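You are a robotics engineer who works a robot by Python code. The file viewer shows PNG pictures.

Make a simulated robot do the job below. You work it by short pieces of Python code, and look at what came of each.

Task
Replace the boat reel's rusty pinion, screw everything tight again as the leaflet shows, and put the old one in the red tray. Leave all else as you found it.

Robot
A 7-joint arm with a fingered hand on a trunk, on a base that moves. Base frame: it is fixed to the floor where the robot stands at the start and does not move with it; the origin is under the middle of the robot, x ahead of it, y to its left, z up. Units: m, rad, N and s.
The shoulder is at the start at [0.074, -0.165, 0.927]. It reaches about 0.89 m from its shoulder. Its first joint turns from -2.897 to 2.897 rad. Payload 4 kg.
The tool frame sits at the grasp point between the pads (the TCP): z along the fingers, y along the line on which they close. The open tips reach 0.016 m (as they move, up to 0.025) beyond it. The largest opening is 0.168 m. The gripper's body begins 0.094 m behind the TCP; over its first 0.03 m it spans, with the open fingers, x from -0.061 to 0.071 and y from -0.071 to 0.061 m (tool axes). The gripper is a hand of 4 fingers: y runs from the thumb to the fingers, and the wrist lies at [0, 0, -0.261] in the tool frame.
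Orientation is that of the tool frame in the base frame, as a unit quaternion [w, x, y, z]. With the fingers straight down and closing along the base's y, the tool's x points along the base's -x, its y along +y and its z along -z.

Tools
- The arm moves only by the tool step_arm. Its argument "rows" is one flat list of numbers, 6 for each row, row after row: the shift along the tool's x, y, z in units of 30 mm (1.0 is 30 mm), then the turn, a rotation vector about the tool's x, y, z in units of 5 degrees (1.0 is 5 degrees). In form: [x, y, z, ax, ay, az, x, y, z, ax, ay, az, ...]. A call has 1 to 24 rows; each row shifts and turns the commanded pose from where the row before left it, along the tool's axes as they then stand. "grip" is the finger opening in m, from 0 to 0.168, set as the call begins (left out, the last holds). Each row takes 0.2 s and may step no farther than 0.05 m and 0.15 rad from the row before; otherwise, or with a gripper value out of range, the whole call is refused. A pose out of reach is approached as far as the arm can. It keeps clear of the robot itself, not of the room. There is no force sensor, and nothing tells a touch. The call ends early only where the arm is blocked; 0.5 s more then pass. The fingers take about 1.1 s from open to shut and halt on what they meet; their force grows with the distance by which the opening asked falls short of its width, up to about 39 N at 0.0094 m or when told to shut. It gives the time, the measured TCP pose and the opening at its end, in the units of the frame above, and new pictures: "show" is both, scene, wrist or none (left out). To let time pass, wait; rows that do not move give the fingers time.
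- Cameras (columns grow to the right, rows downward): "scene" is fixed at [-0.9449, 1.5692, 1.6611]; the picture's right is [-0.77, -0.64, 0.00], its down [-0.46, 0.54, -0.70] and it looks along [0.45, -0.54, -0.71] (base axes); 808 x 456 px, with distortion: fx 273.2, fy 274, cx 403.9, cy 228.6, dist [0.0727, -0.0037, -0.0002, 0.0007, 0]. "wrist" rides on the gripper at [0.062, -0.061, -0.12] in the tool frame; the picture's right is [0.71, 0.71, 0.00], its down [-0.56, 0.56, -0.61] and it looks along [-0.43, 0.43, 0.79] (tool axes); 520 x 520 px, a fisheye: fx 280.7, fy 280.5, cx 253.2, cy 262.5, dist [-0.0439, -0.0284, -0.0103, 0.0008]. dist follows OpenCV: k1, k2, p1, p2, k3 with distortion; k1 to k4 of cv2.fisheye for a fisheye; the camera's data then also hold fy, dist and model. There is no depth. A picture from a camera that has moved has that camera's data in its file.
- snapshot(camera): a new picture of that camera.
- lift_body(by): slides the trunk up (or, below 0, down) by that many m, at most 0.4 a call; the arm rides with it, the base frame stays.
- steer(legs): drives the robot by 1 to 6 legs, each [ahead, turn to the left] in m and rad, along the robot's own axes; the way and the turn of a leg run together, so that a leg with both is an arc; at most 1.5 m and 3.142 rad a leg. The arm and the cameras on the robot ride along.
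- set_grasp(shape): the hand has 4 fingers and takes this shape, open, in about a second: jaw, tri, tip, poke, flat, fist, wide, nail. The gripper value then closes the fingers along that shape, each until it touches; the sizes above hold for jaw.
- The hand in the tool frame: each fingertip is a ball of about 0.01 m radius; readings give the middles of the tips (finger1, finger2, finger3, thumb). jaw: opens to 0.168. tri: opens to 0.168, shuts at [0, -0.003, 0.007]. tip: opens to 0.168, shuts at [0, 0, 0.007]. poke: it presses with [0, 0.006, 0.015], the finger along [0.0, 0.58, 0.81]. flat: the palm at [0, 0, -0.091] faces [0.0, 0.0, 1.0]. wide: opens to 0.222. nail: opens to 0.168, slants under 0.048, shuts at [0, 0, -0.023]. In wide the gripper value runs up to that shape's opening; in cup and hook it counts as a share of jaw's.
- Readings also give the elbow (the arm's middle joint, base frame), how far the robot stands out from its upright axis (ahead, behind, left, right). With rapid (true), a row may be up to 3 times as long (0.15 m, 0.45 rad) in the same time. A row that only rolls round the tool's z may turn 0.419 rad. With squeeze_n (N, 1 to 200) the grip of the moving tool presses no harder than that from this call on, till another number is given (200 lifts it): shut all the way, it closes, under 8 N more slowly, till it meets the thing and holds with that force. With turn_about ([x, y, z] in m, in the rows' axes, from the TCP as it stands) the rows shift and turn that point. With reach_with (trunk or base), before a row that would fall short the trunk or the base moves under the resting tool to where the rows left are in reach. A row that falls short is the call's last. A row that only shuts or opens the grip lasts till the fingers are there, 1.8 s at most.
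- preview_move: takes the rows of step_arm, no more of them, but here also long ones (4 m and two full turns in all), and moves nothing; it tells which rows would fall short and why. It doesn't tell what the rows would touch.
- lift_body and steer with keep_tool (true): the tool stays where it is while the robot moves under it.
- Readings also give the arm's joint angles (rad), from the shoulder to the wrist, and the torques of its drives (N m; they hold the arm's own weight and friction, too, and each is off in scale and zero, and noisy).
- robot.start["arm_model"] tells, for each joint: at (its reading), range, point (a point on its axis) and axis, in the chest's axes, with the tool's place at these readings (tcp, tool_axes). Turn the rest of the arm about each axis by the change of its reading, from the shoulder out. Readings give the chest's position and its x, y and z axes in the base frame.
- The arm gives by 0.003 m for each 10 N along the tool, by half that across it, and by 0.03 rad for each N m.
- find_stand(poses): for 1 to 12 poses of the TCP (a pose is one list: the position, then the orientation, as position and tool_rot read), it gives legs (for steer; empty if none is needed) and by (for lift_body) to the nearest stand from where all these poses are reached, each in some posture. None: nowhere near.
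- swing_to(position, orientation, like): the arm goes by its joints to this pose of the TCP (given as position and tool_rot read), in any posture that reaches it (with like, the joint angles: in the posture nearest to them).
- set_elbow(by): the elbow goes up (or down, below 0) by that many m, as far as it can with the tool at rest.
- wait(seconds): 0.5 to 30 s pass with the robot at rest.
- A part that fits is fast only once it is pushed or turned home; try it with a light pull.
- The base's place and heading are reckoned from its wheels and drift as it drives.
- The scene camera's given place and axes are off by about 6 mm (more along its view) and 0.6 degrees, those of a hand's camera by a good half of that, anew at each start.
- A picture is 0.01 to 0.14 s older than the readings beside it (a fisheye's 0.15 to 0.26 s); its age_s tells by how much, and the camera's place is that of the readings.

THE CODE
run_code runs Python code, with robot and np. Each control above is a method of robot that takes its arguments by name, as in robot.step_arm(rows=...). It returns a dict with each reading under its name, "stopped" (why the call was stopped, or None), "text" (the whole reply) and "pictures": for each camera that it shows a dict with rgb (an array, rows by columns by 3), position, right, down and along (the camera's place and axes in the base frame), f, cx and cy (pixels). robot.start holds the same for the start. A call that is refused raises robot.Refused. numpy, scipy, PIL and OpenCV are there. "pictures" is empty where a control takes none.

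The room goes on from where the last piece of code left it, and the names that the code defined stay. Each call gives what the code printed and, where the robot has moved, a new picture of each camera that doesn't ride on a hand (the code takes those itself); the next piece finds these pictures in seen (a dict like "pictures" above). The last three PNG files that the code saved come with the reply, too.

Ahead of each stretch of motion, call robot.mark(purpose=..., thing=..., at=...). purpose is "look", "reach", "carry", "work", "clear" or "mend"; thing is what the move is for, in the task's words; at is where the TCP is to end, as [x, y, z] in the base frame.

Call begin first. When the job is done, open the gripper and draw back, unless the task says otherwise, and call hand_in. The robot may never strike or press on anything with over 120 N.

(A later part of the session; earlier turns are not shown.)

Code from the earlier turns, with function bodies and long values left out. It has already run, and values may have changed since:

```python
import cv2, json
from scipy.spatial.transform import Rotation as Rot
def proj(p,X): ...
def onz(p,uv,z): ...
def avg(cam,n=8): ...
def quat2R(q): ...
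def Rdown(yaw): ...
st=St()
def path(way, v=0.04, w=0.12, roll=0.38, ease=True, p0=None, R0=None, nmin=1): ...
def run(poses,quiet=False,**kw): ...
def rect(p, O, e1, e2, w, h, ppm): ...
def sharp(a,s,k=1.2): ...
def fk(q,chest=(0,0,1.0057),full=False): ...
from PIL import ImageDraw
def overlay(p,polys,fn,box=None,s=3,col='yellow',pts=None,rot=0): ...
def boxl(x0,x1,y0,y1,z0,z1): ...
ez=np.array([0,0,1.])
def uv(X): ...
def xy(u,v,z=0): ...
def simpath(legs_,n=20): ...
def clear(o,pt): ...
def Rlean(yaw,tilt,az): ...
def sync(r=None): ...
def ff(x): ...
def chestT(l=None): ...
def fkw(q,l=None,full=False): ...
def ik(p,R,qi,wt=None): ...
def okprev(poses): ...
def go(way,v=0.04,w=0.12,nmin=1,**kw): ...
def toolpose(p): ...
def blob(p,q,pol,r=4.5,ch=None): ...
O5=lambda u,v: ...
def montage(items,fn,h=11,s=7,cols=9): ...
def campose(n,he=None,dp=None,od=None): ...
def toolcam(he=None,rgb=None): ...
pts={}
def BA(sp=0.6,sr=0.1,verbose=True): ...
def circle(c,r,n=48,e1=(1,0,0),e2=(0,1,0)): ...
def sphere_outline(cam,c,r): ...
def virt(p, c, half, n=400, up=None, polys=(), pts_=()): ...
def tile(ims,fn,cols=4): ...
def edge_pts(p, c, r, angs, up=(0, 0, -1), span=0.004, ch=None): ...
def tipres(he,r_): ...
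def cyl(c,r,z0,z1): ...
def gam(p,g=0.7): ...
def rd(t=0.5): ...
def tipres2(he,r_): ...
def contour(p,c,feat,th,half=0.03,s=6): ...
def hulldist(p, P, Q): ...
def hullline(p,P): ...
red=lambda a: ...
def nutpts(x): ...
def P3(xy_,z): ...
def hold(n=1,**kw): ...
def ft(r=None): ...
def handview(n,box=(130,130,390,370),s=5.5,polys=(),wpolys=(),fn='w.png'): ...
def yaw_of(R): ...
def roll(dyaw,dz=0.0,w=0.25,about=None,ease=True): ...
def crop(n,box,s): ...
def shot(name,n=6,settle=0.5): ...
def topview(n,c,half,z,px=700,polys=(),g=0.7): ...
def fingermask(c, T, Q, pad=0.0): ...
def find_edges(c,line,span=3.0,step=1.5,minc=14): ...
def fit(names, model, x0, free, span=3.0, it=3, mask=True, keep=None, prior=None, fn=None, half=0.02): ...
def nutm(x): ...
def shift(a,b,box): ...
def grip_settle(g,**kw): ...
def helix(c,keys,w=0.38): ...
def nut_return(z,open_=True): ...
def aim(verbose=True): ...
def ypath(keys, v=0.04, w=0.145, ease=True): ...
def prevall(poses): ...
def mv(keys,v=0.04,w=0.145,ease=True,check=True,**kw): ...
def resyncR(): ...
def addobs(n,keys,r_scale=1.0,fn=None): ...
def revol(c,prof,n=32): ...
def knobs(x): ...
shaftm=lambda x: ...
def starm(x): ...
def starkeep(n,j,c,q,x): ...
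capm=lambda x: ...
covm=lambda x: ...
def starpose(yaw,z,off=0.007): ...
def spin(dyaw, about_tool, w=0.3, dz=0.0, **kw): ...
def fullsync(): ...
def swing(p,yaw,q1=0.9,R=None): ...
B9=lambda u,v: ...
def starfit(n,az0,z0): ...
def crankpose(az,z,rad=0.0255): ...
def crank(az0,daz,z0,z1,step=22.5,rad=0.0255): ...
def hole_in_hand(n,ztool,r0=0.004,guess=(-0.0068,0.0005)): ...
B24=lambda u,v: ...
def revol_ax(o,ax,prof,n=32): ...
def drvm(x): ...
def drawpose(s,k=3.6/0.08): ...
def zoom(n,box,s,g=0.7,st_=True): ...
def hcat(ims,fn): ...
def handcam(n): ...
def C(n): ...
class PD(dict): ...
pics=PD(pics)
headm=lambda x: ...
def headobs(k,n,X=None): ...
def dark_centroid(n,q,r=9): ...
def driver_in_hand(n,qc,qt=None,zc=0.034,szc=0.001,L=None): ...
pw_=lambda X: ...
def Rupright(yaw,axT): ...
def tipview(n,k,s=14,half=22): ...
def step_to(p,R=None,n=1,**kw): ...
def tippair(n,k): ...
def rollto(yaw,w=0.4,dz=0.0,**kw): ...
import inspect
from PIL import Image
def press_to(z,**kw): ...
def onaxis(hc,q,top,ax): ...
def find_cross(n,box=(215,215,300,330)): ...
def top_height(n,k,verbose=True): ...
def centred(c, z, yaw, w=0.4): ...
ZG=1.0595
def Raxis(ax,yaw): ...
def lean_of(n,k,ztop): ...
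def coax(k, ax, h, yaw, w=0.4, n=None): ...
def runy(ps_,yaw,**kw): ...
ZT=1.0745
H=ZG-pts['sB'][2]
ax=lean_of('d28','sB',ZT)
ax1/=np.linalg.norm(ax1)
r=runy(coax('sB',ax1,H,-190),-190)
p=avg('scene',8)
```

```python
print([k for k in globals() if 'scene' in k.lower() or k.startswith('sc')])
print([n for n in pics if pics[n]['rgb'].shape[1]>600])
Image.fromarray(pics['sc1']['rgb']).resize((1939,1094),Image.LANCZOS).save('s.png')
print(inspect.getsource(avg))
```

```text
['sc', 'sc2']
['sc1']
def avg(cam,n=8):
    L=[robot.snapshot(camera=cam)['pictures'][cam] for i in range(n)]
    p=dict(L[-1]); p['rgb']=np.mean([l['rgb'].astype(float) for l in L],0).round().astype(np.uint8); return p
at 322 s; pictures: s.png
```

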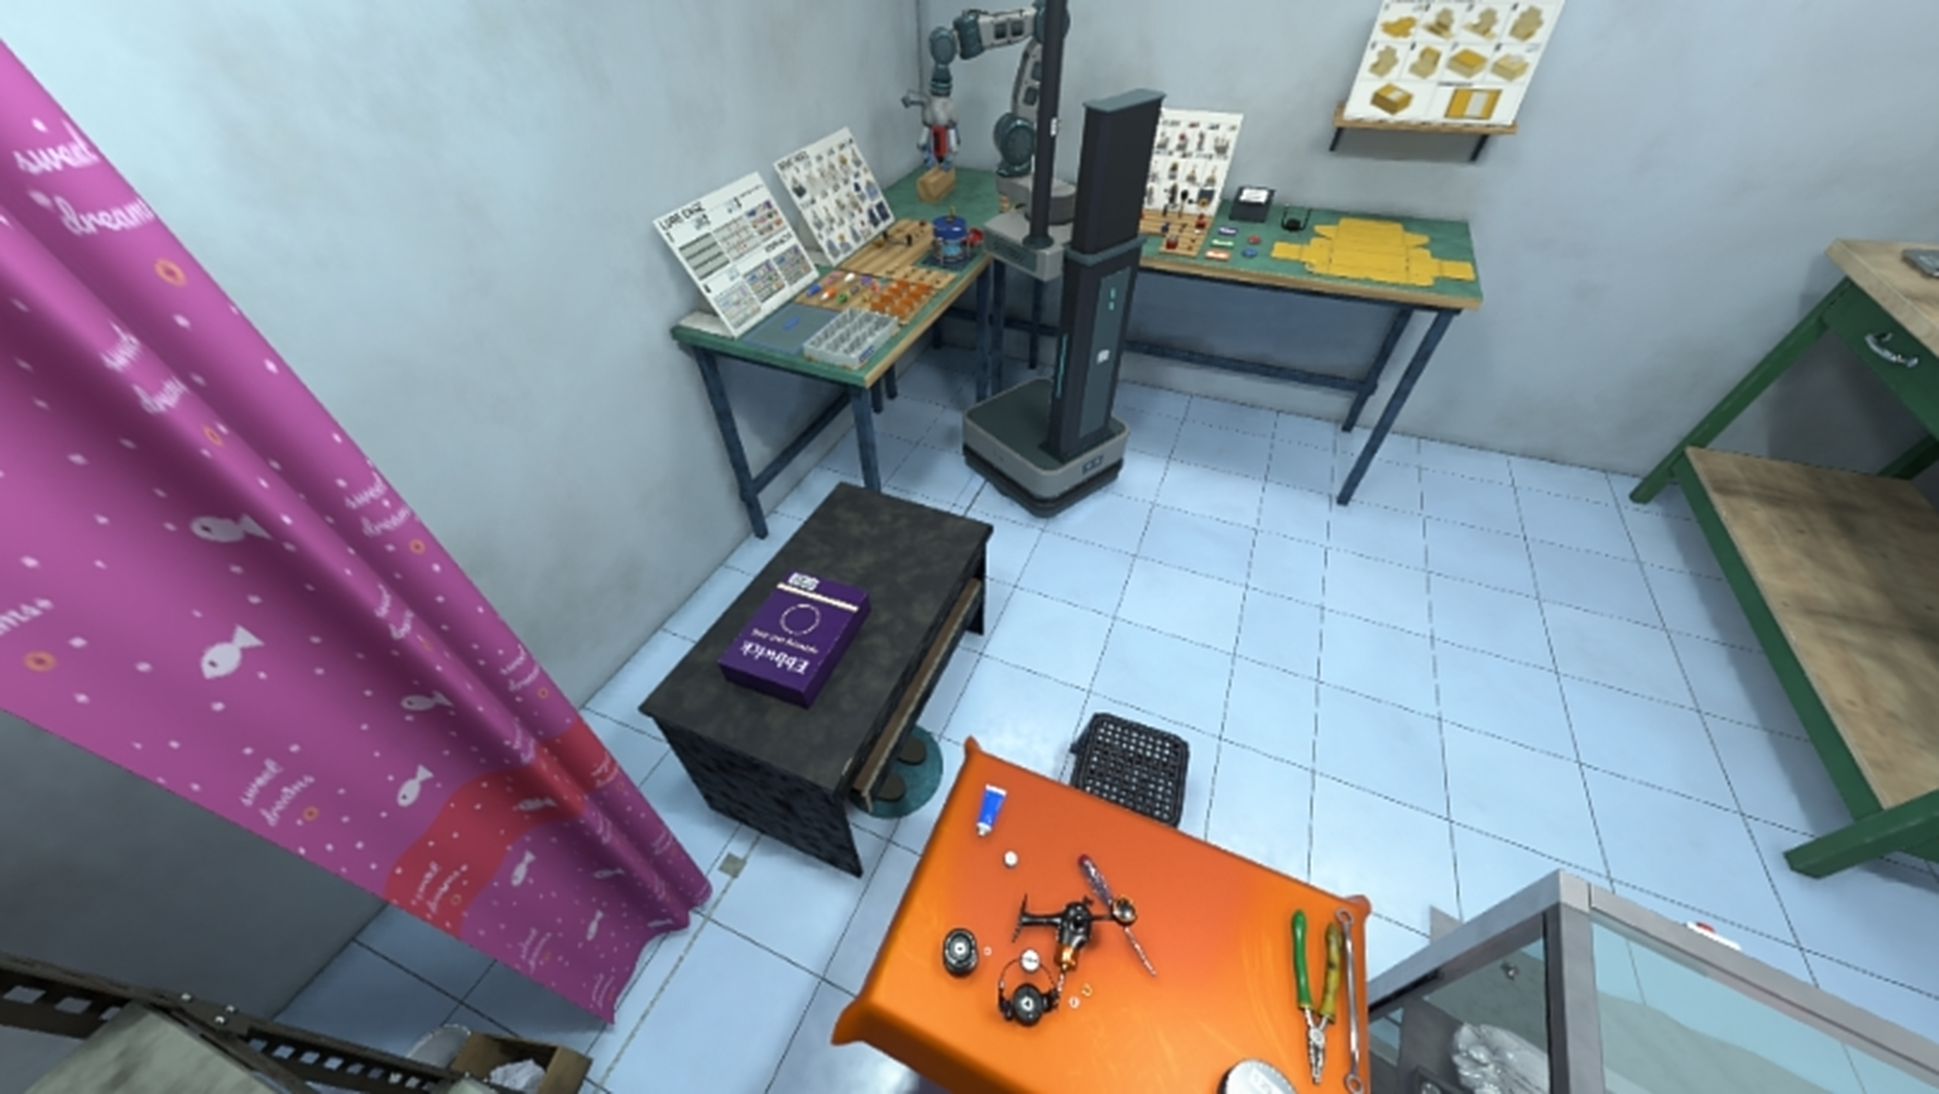

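```python
p=avg('scene',24); pics['sc1']=p
a=zoom('sc1',(400,70,460,120),16,g=0.8); b=zoom('sc1',(395,145,485,220),10.6,g=0.7)
hcat([a,b],'s.png')
print(proj(p,[[0.5,-0.1,0.91],[0.4,-0.17,0.92],[0.35,-0.2,0.92],[0.4,-0.2,0.0],[0.35,-0.3,0.0],[0.35,-0.3,0.25]]))
shot('d30',n=12,settle=0)
hcat([zoom('d30',(140,220,360,390),8)],'w.png')
```

```text
[[399.2804  89.9587]
 [415.5633  88.9916]
 [423.3539  89.4117]
 [414.4665 188.0032]
 [424.4788 185.3102]
 [425.942  163.5725]]
at 322 s; pictures: s.png, w.png
```

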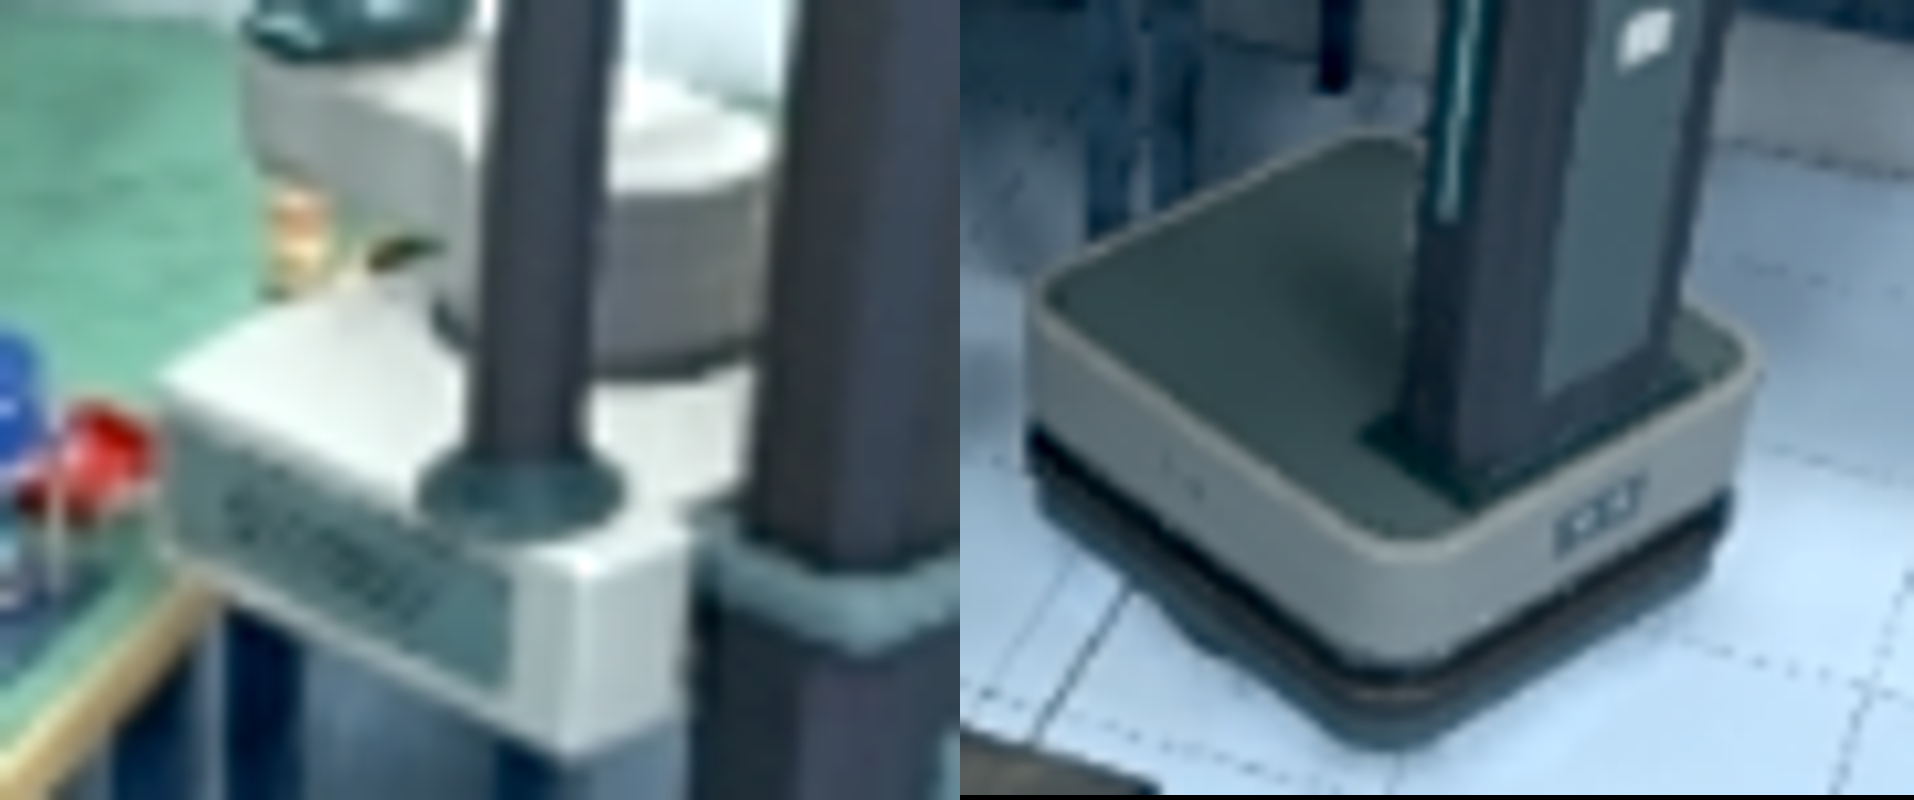

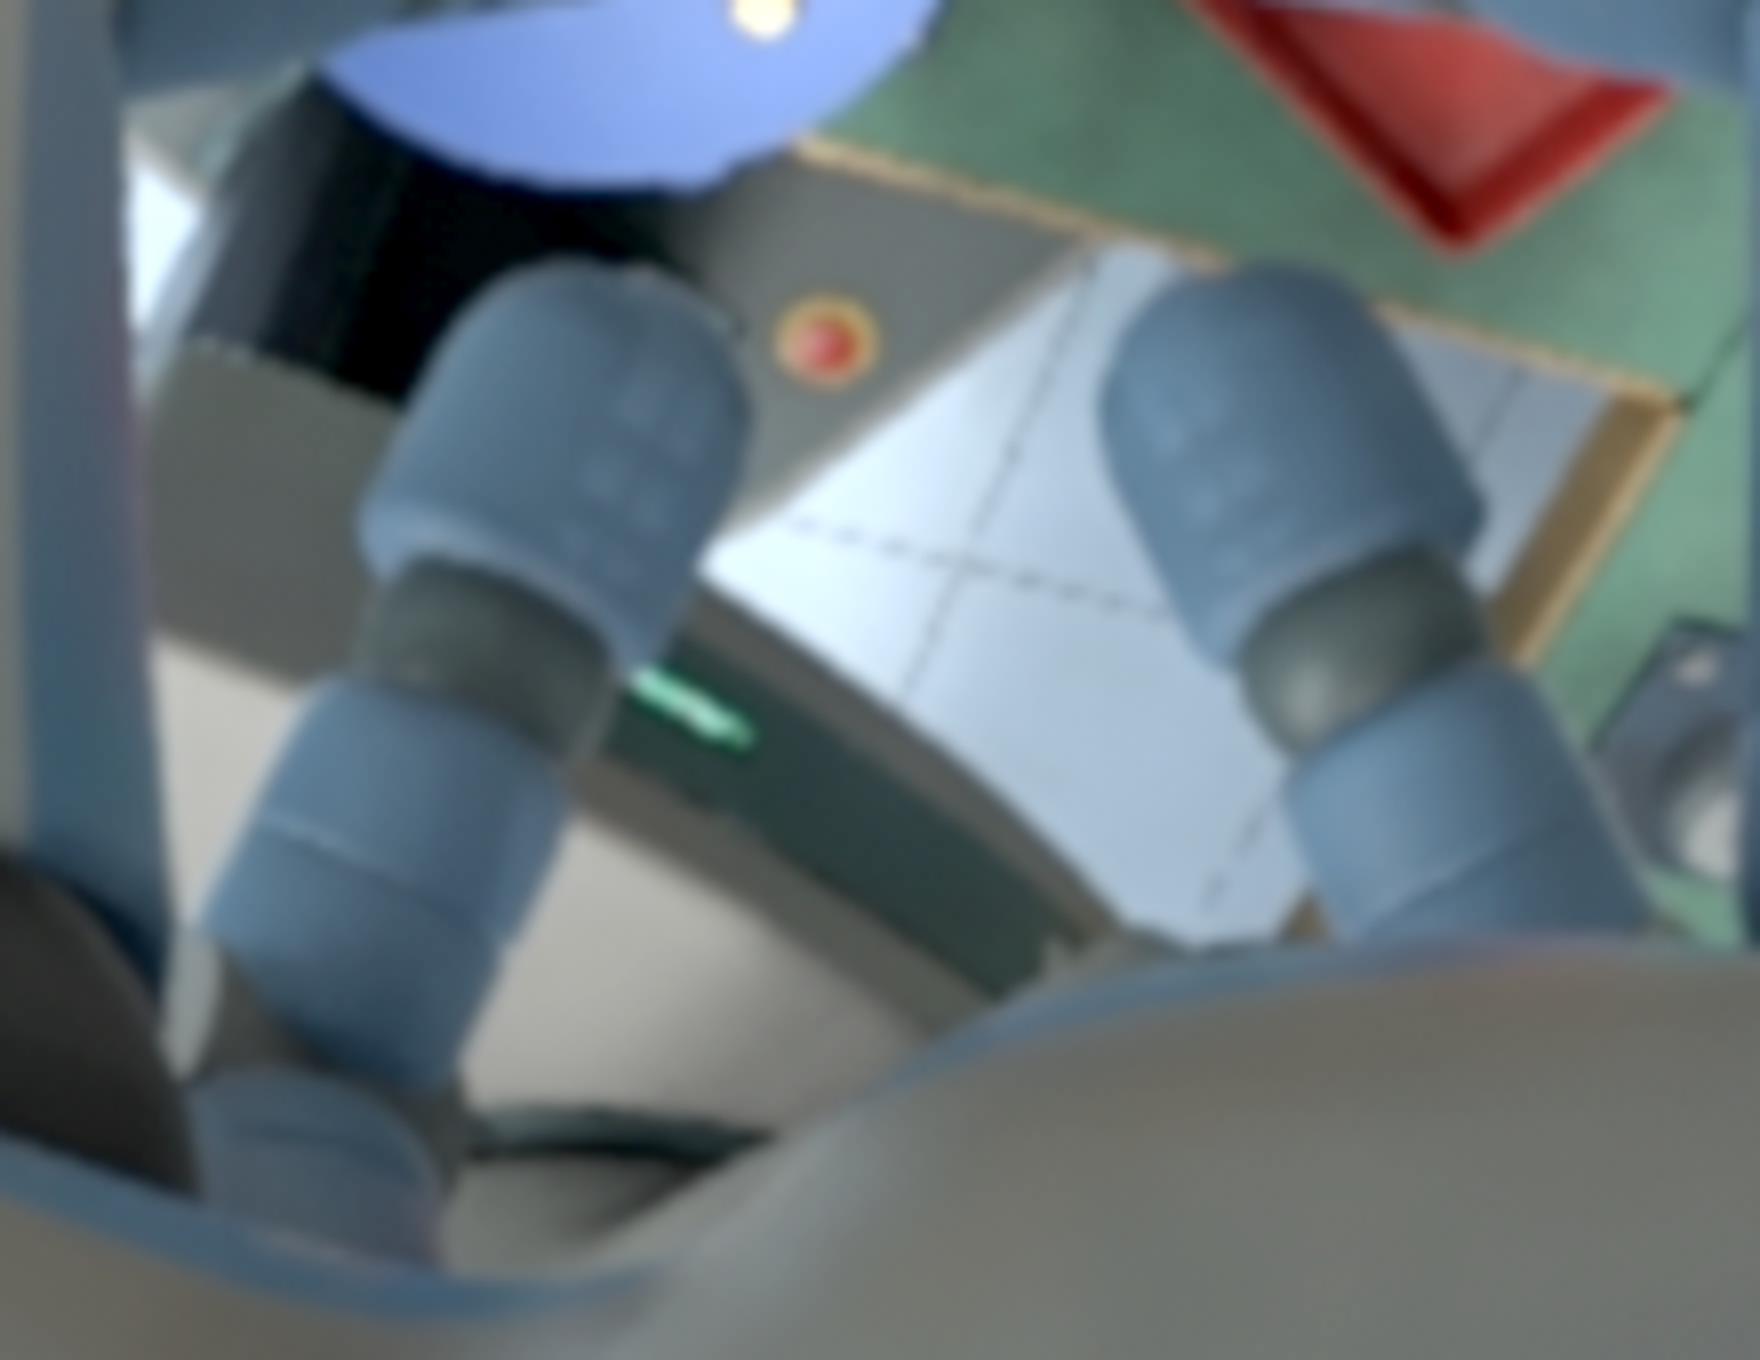

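```python
p=pics['sc1']; a=p['rgb'].astype(float); yl=(a[...,0]+a[...,1])/2-a[...,2]
box=(340,90,520,230)
A=zoom('sc1',box,5.4,g=0.55)
Y=np.clip((yl[box[1]:box[3],box[0]:box[2]]+35)*4,0,255).astype(np.uint8)
hcat([A,Image.fromarray(Y).convert('RGB').resize(A.size,Image.BICUBIC)],'s.png')
for k in('sc','sc2'): print(k,type(globals()[k]), globals()[k]['rgb'].shape if isinstance(globals()[k],dict) else '')
hcat([Image.fromarray(globals()[k]['rgb']).crop((370,50,480,200)).resize((660,900),Image.BICUBIC) for k in('sc2',)]+[Image.fromarray(p['rgb']).crop((370,50,480,200)).resize((660,900),Image.BICUBIC)],'s2.png')
```

```text
sc <class 'dict'> (456, 808, 3)
sc2 <class 'dict'> (456, 808, 3)
at 322 s; pictures: s.png, s2.png
```

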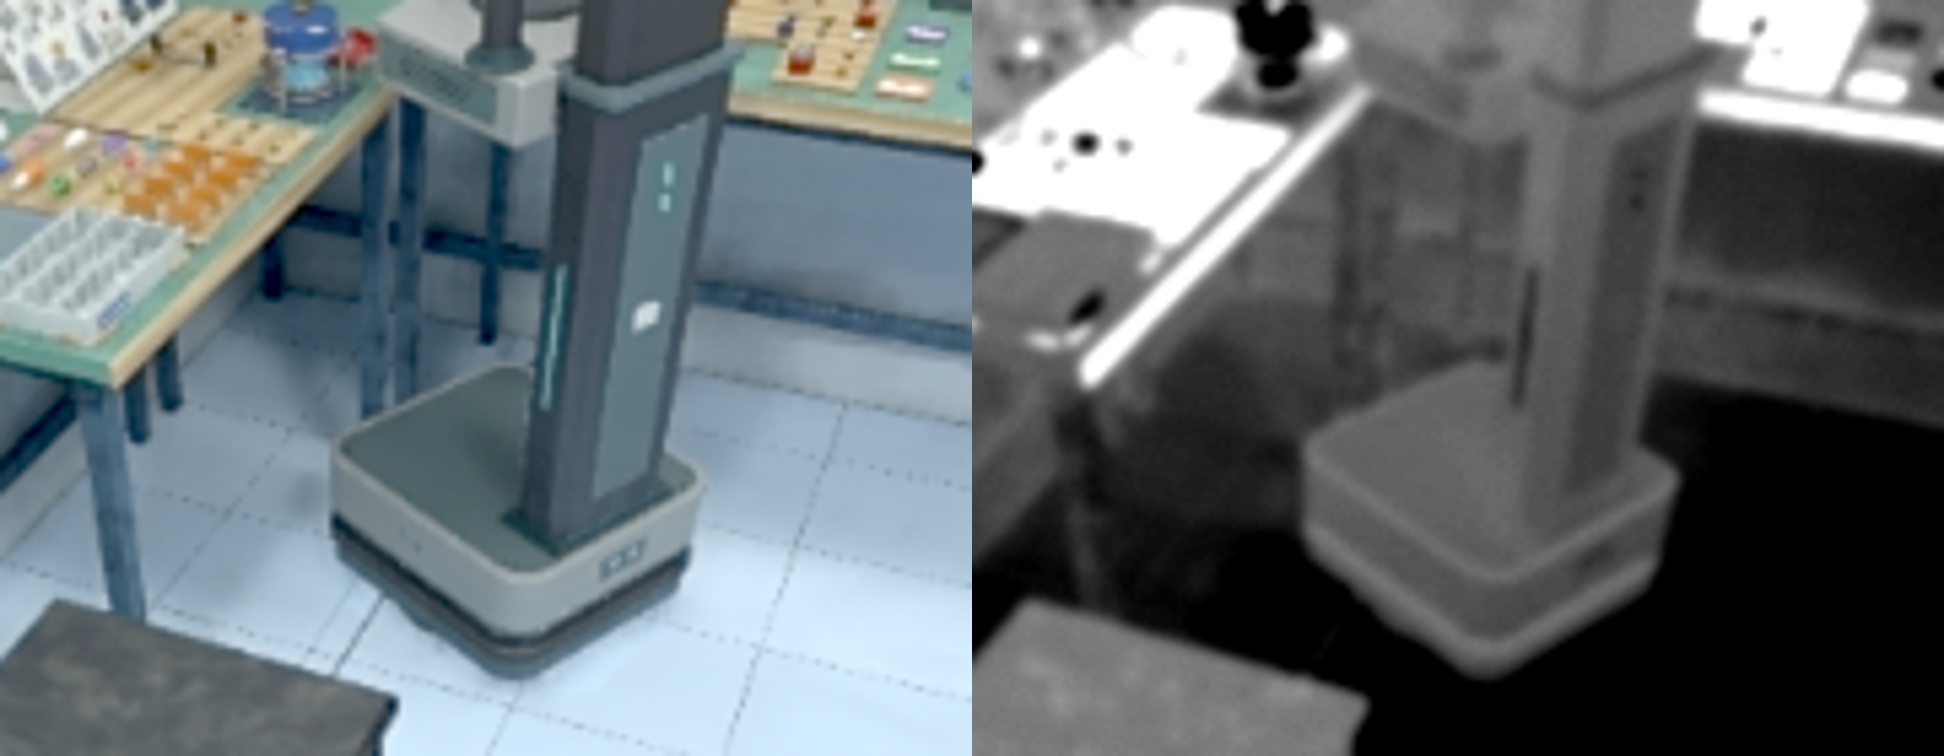

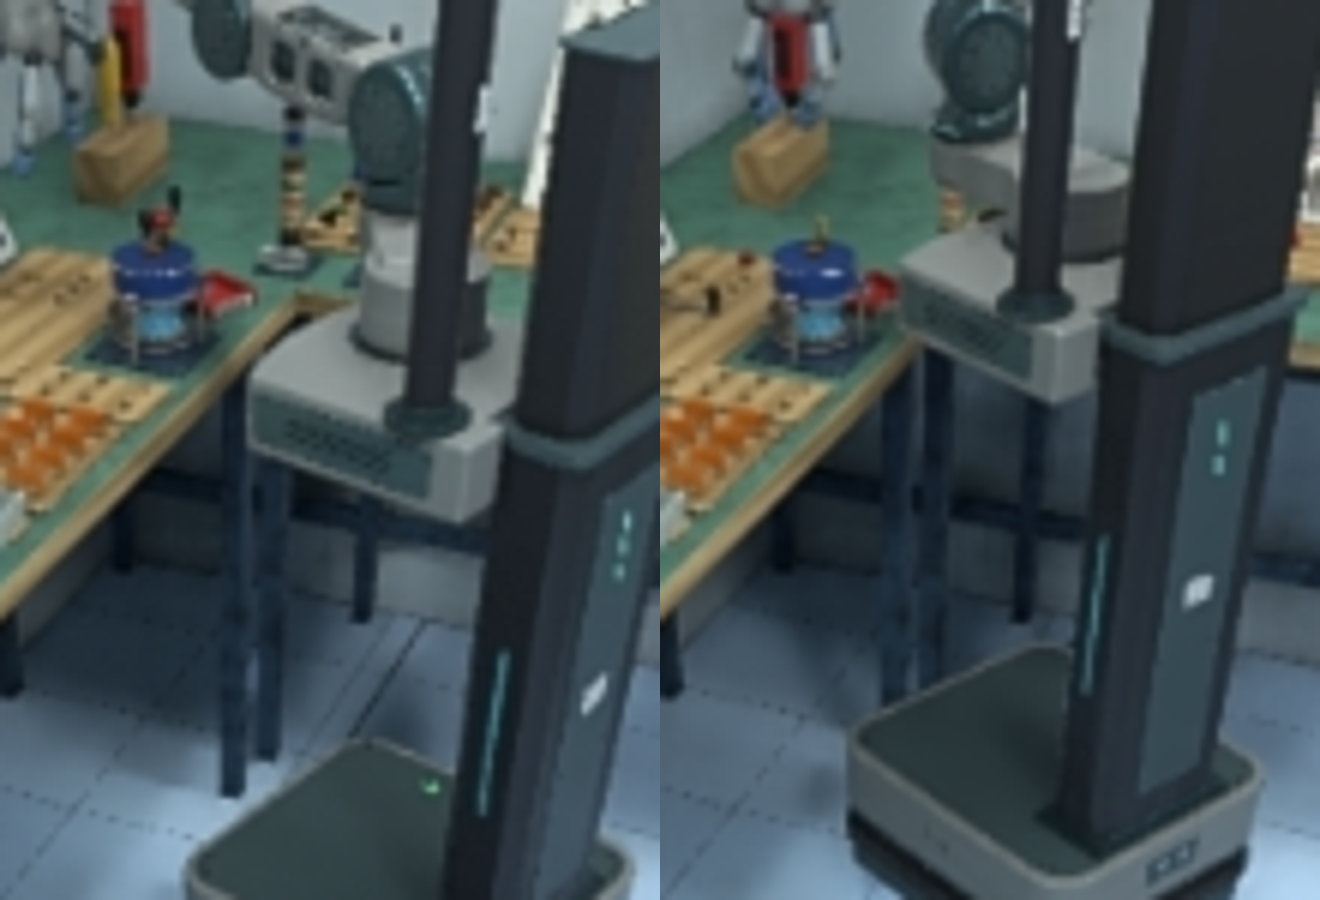

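```python
def plan(p,z,x0,x1,y0,y1,s,g=0.7):
    xs=np.arange(x1,x0,-1/s); ys=np.arange(y1,y0,-1/s); X=np.stack(np.broadcast_arrays(xs[:,None],ys[None,:],z),-1)
    m=proj(p,X).astype(np.float32); fr=((X-np.array(p['position']))@np.array(p['along']))<0; m[fr]=-9
    a=cv2.remap(p['rgb'],m[...,0],m[...,1],cv2.INTER_LINEAR); im=Image.fromarray(((a/255.)**g*255).astype(np.uint8)); d=ImageDraw.Draw(im)
    for x in np.arange(np.ceil(x0*5)/5,x1,0.2):
        for y in np.arange(np.ceil(y0*5)/5,y1,0.2):
            u,v=(y1-y)*s,(x1-x)*s; d.ellipse([u-1.5,v-1.5,u+1.5,v+1.5],fill='red'); d.text((u+3,v),'%.1f,%.1f'%(x,y),fill='red')
    return im
hcat([plan(pics['sc1'],0.01,-0.4,1.3,-1.3,0.4,560),plan(C('d30'),0.01,-0.4,1.3,-1.3,0.4,560)],'s.png')
hcat([plan(pics['sc1'],0.815,0.1,1.1,-0.8,0.2,950),plan(C('d30'),0.815,0.1,1.1,-0.8,0.2,950)],'w.png')
```

```text
at 322 s; pictures: s.png, w.png
```

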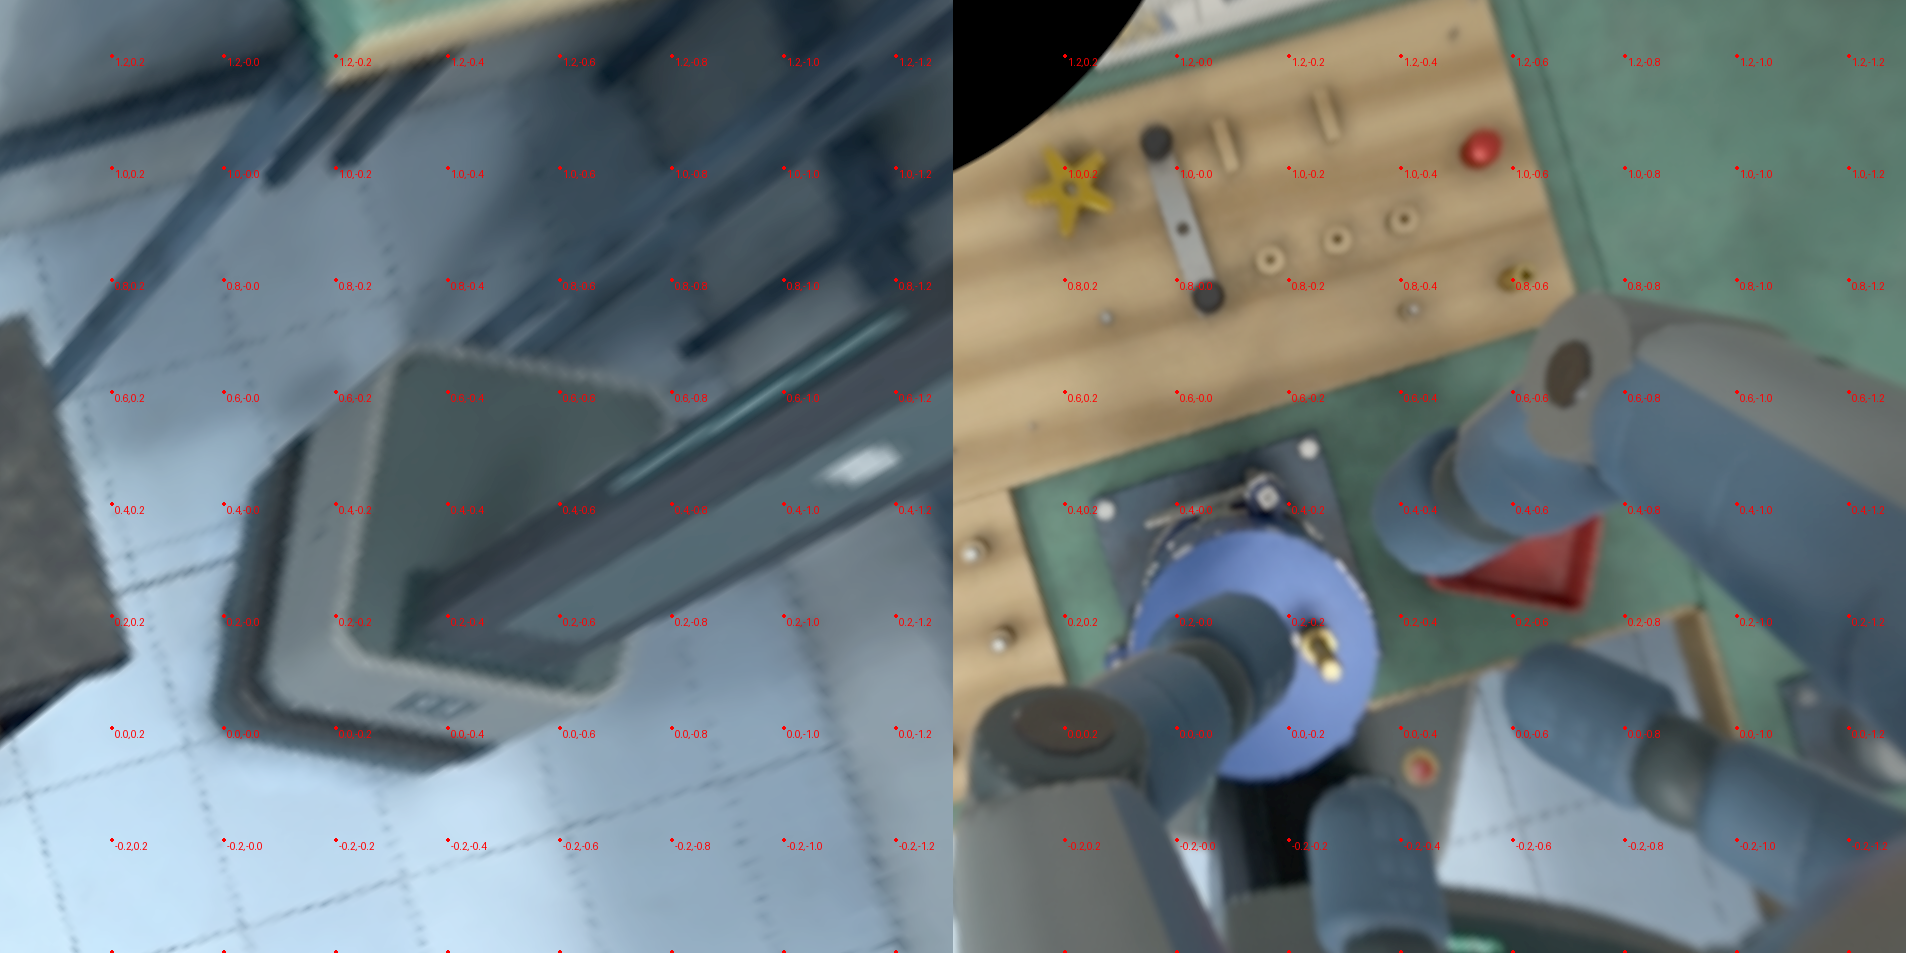

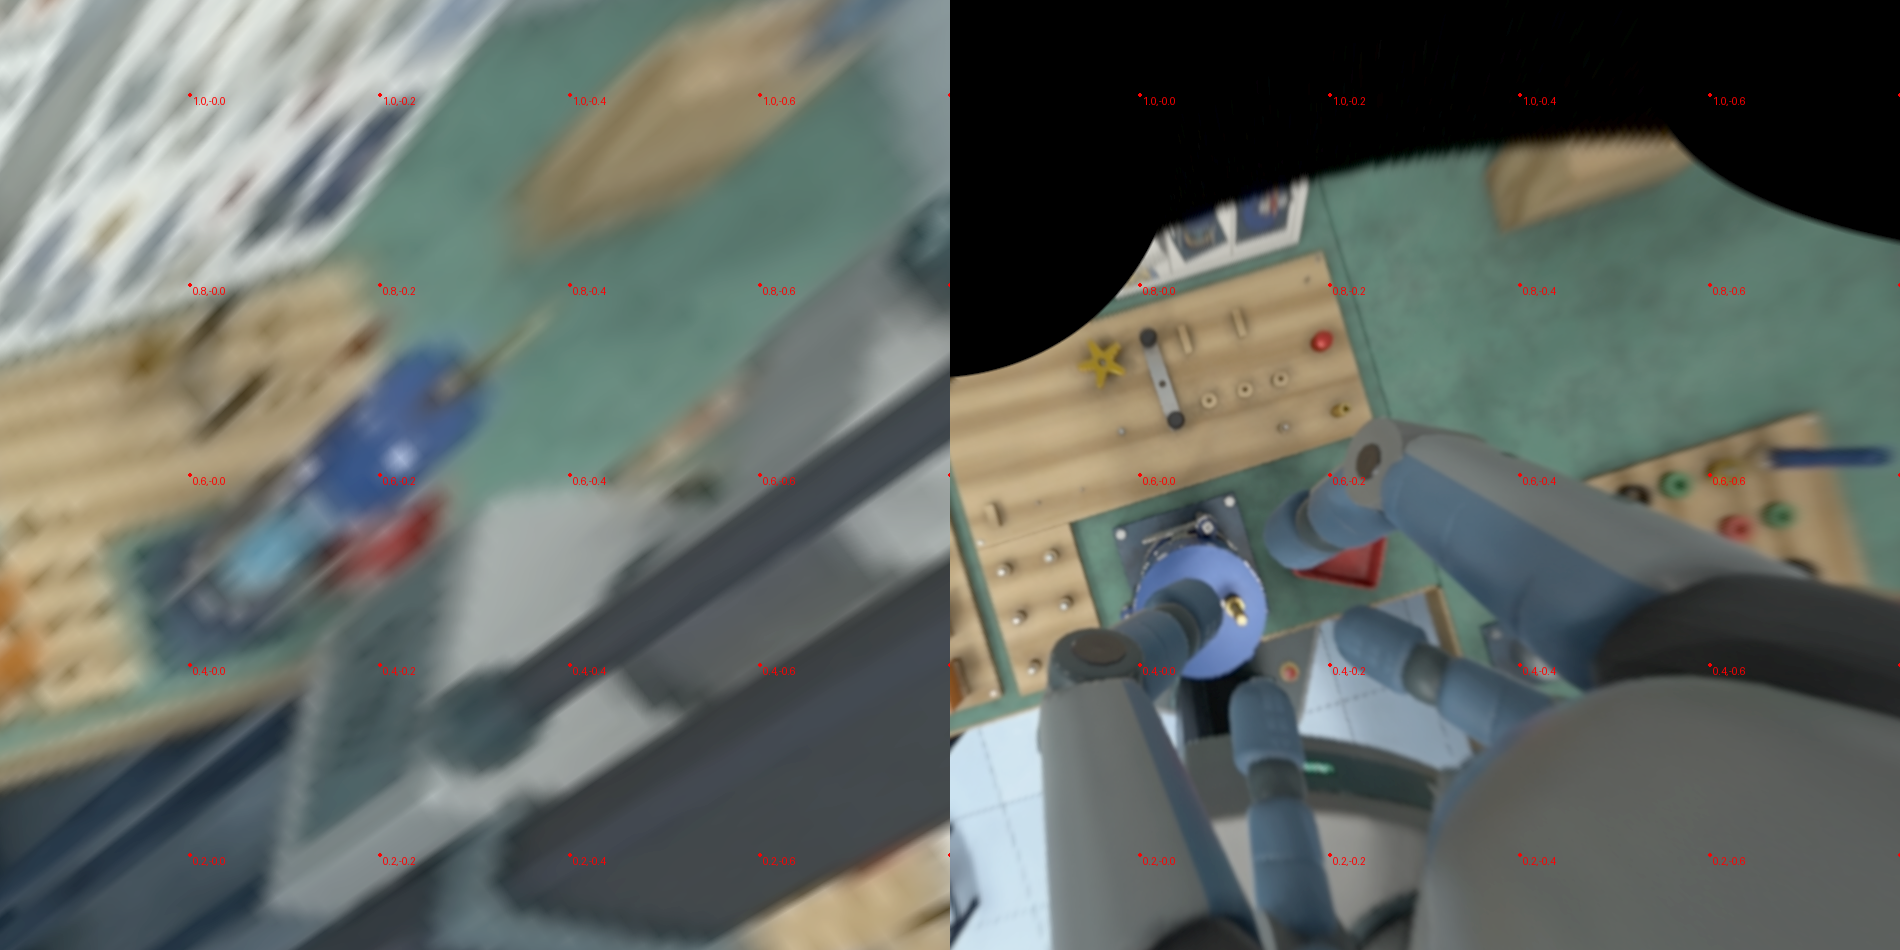

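```python
robot.mark(purpose='mend',thing='find the fallen screwdriver',at=[0.47,-0.24,1.11])
ps_=path([(np.array([0.47,-0.24,1.11]),Rdown(-112))],0.04,0.14)
print(len(ps_),okprev(ps_))
r=runy(ps_,-112,grip=0.168)
shot('f1'); print(st.last['joint angles'])
Image.fromarray(gam(pics['f1'])['rgb']).resize((1300,1300),Image.LANCZOS).save('w.png')
```

```text
11 True
STOPPED clock: 324.4
position: [0.5007, -0.1732, 1.0867]
tool_rot: [-0.009, 0.95, 0.311, 0.014]
grip_width: 0.1672
shape: jaw
fingertips: [[0.0938, -0.0007, 0.0073], [0.0003, 0.0934, 0.0066], [-0.0933, 0.0, 0.007], [-0.0001, -0.0936, 0.0077]]
joint angles: [0.244, -1.171, -0.661, 2.306, -0.049, 1.463, 1.721]
joint torques: [0.05, 0.01, -0.83, -6.47, -0.02, -0.04, 0.04]
elbow: [0.2849, -0.3765, 1.3304]
joints allow a turn about the tool's z of: [1.047, -4.712]
trunk travel left (down, up): [-0.589, 0.001]
robot x, y, heading: [0.1705, -0.2026, -0.192]
stands out: [0.399, 0.262, 0.267, 0.267]
chest position: [0.1723, -0.2065, 1.1043]
chest axes: [[0.982, -0.1888, 0.0003], [0.1888, 0.982, 0.0007], [-0.0004, -0.0006, 1.0]]
stopped in row 8: the arm was blocked (arm near the robot's body); the commanded pose is now the measured one
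[0.244, -1.171, -0.661, 2.307, -0.049, 1.463, 1.723]
at 325 s; pictures: scene, w.png
```

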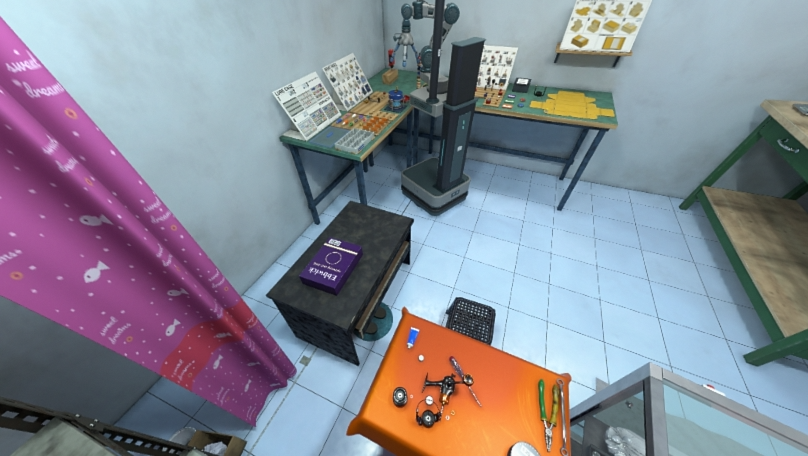

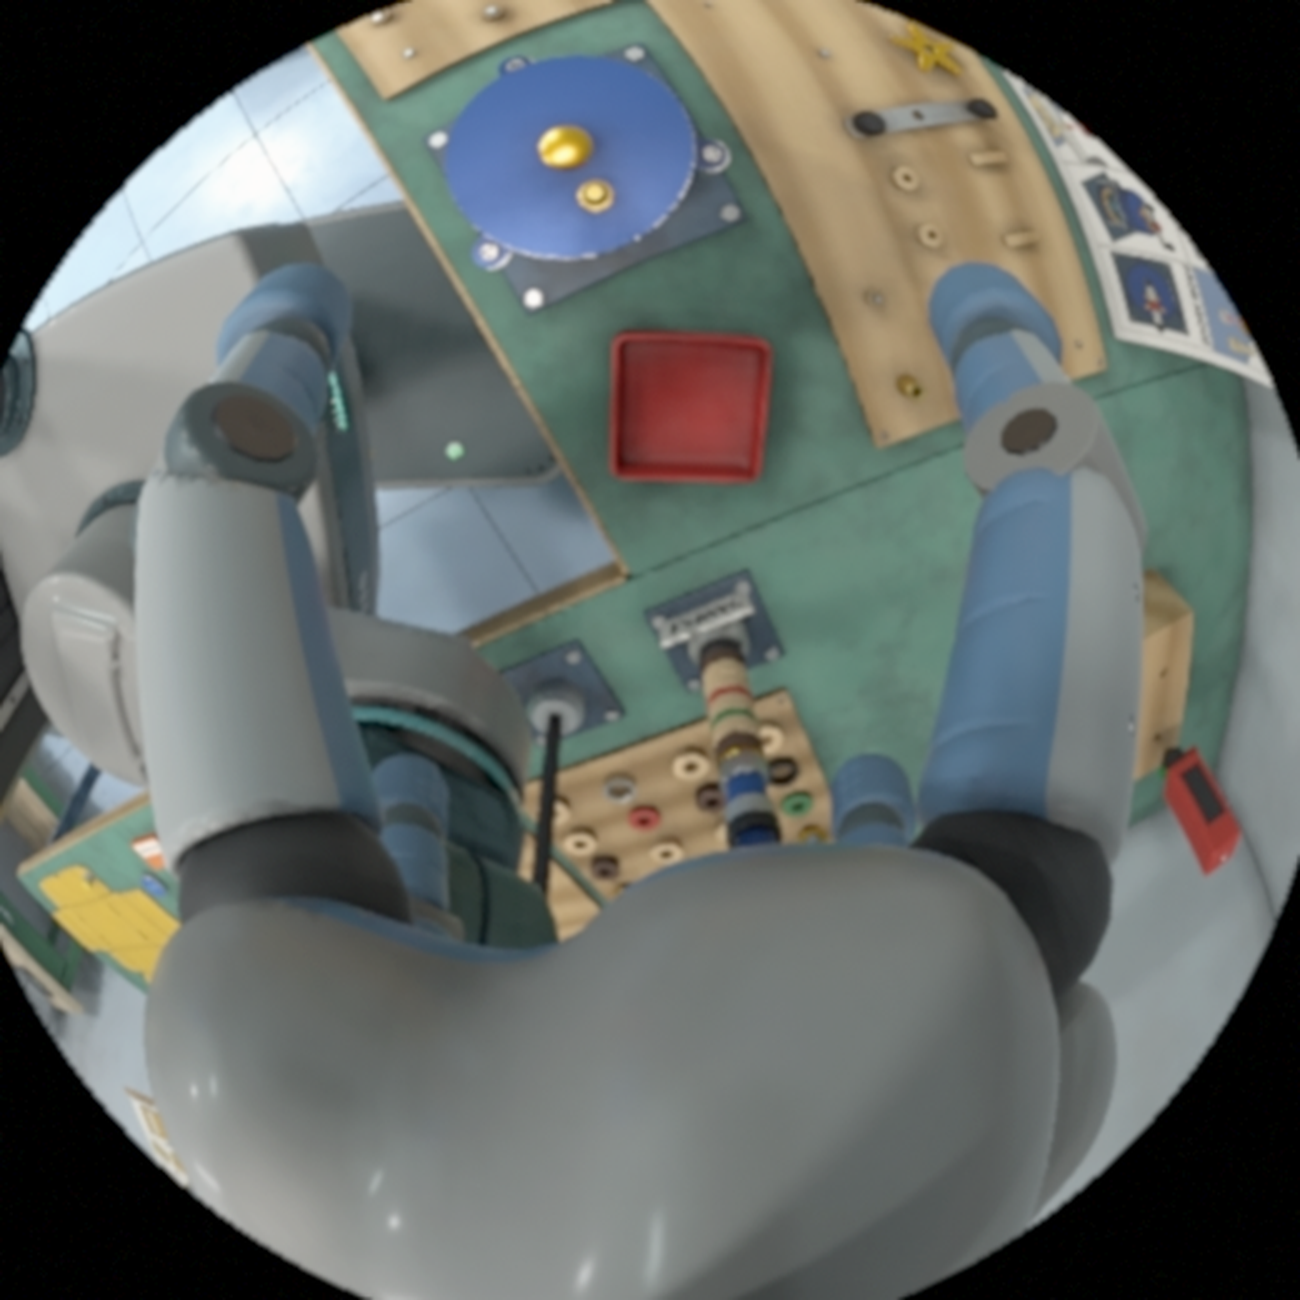

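```python
fullsync(); print(st.yaw)
BASE0=dict(xyh=st.last['robot x, y, heading'] if 'robot x, y, heading' in st.last else None, keys=[k for k in st.last])
print(BASE0)
robot.mark(purpose='mend',thing='find the fallen screwdriver',at=[0.06,-0.087,1.087])
r=robot.steer(legs=[[-0.45,0]]); st.last=r; print(r['text'])
rd(0.5); p=avg('scene',24); pics['sc3']=p
hcat([zoom('sc3',(370,110,490,230),8,g=0.6),plan(p,0.01,-0.4,1.3,-1.3,0.4,560)],'s.png')
fullsync(); shot('f2',settle=0)
Image.fromarray(gam(pics['f2'])['rgb']).resize((1040,1040),Image.LANCZOS).save('w.png')
```

```text
-143.75412973603332
{'xyh': [0.1705, -0.2026, -0.192], 'keys': ['stopped', 'text', 'clock', 'position', 'tool_rot', 'grip_width', 'shape', 'fingertips', 'joint angles', 'joint torques', 'elbow', 'trunk travel left (down, up)', 'robot x, y, heading', 'stands out', 'chest position', 'chest axes', 'pictures']}
clock: 327.6
position: [0.0604, -0.0865, 1.0875]
tool_rot: [-0.01, 0.95, 0.31, 0.014]
grip_width: 0.1672
shape: jaw
fingertips: [[0.0938, -0.0007, 0.0073], [0.0003, 0.0934, 0.0066], [-0.0933, 0.0, 0.007], [-0.0001, -0.0936, 0.0077]]
joint angles: [0.244, -1.173, -0.663, 2.307, -0.045, 1.463, 1.721]
joint torques: [0.56, 0.93, -0.7, -6.94, -0.11, -0.09, 0.03]
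elbow: [-0.1559, -0.2928, 1.3349]
trunk travel left (down, up): [-0.589, 0.001]
robot x, y, heading: [-0.269, -0.1195, -0.195]
stands out: [0.4, 0.26, 0.267, 0.267]
chest position: [-0.2667, -0.1206, 1.104]
chest axes: [[0.9817, -0.1905, -0.0003], [0.1905, 0.9817, 0.0], [0.0003, 0.0, 1.0]]
at 328 s; pictures: scene, s.png, w.png
```

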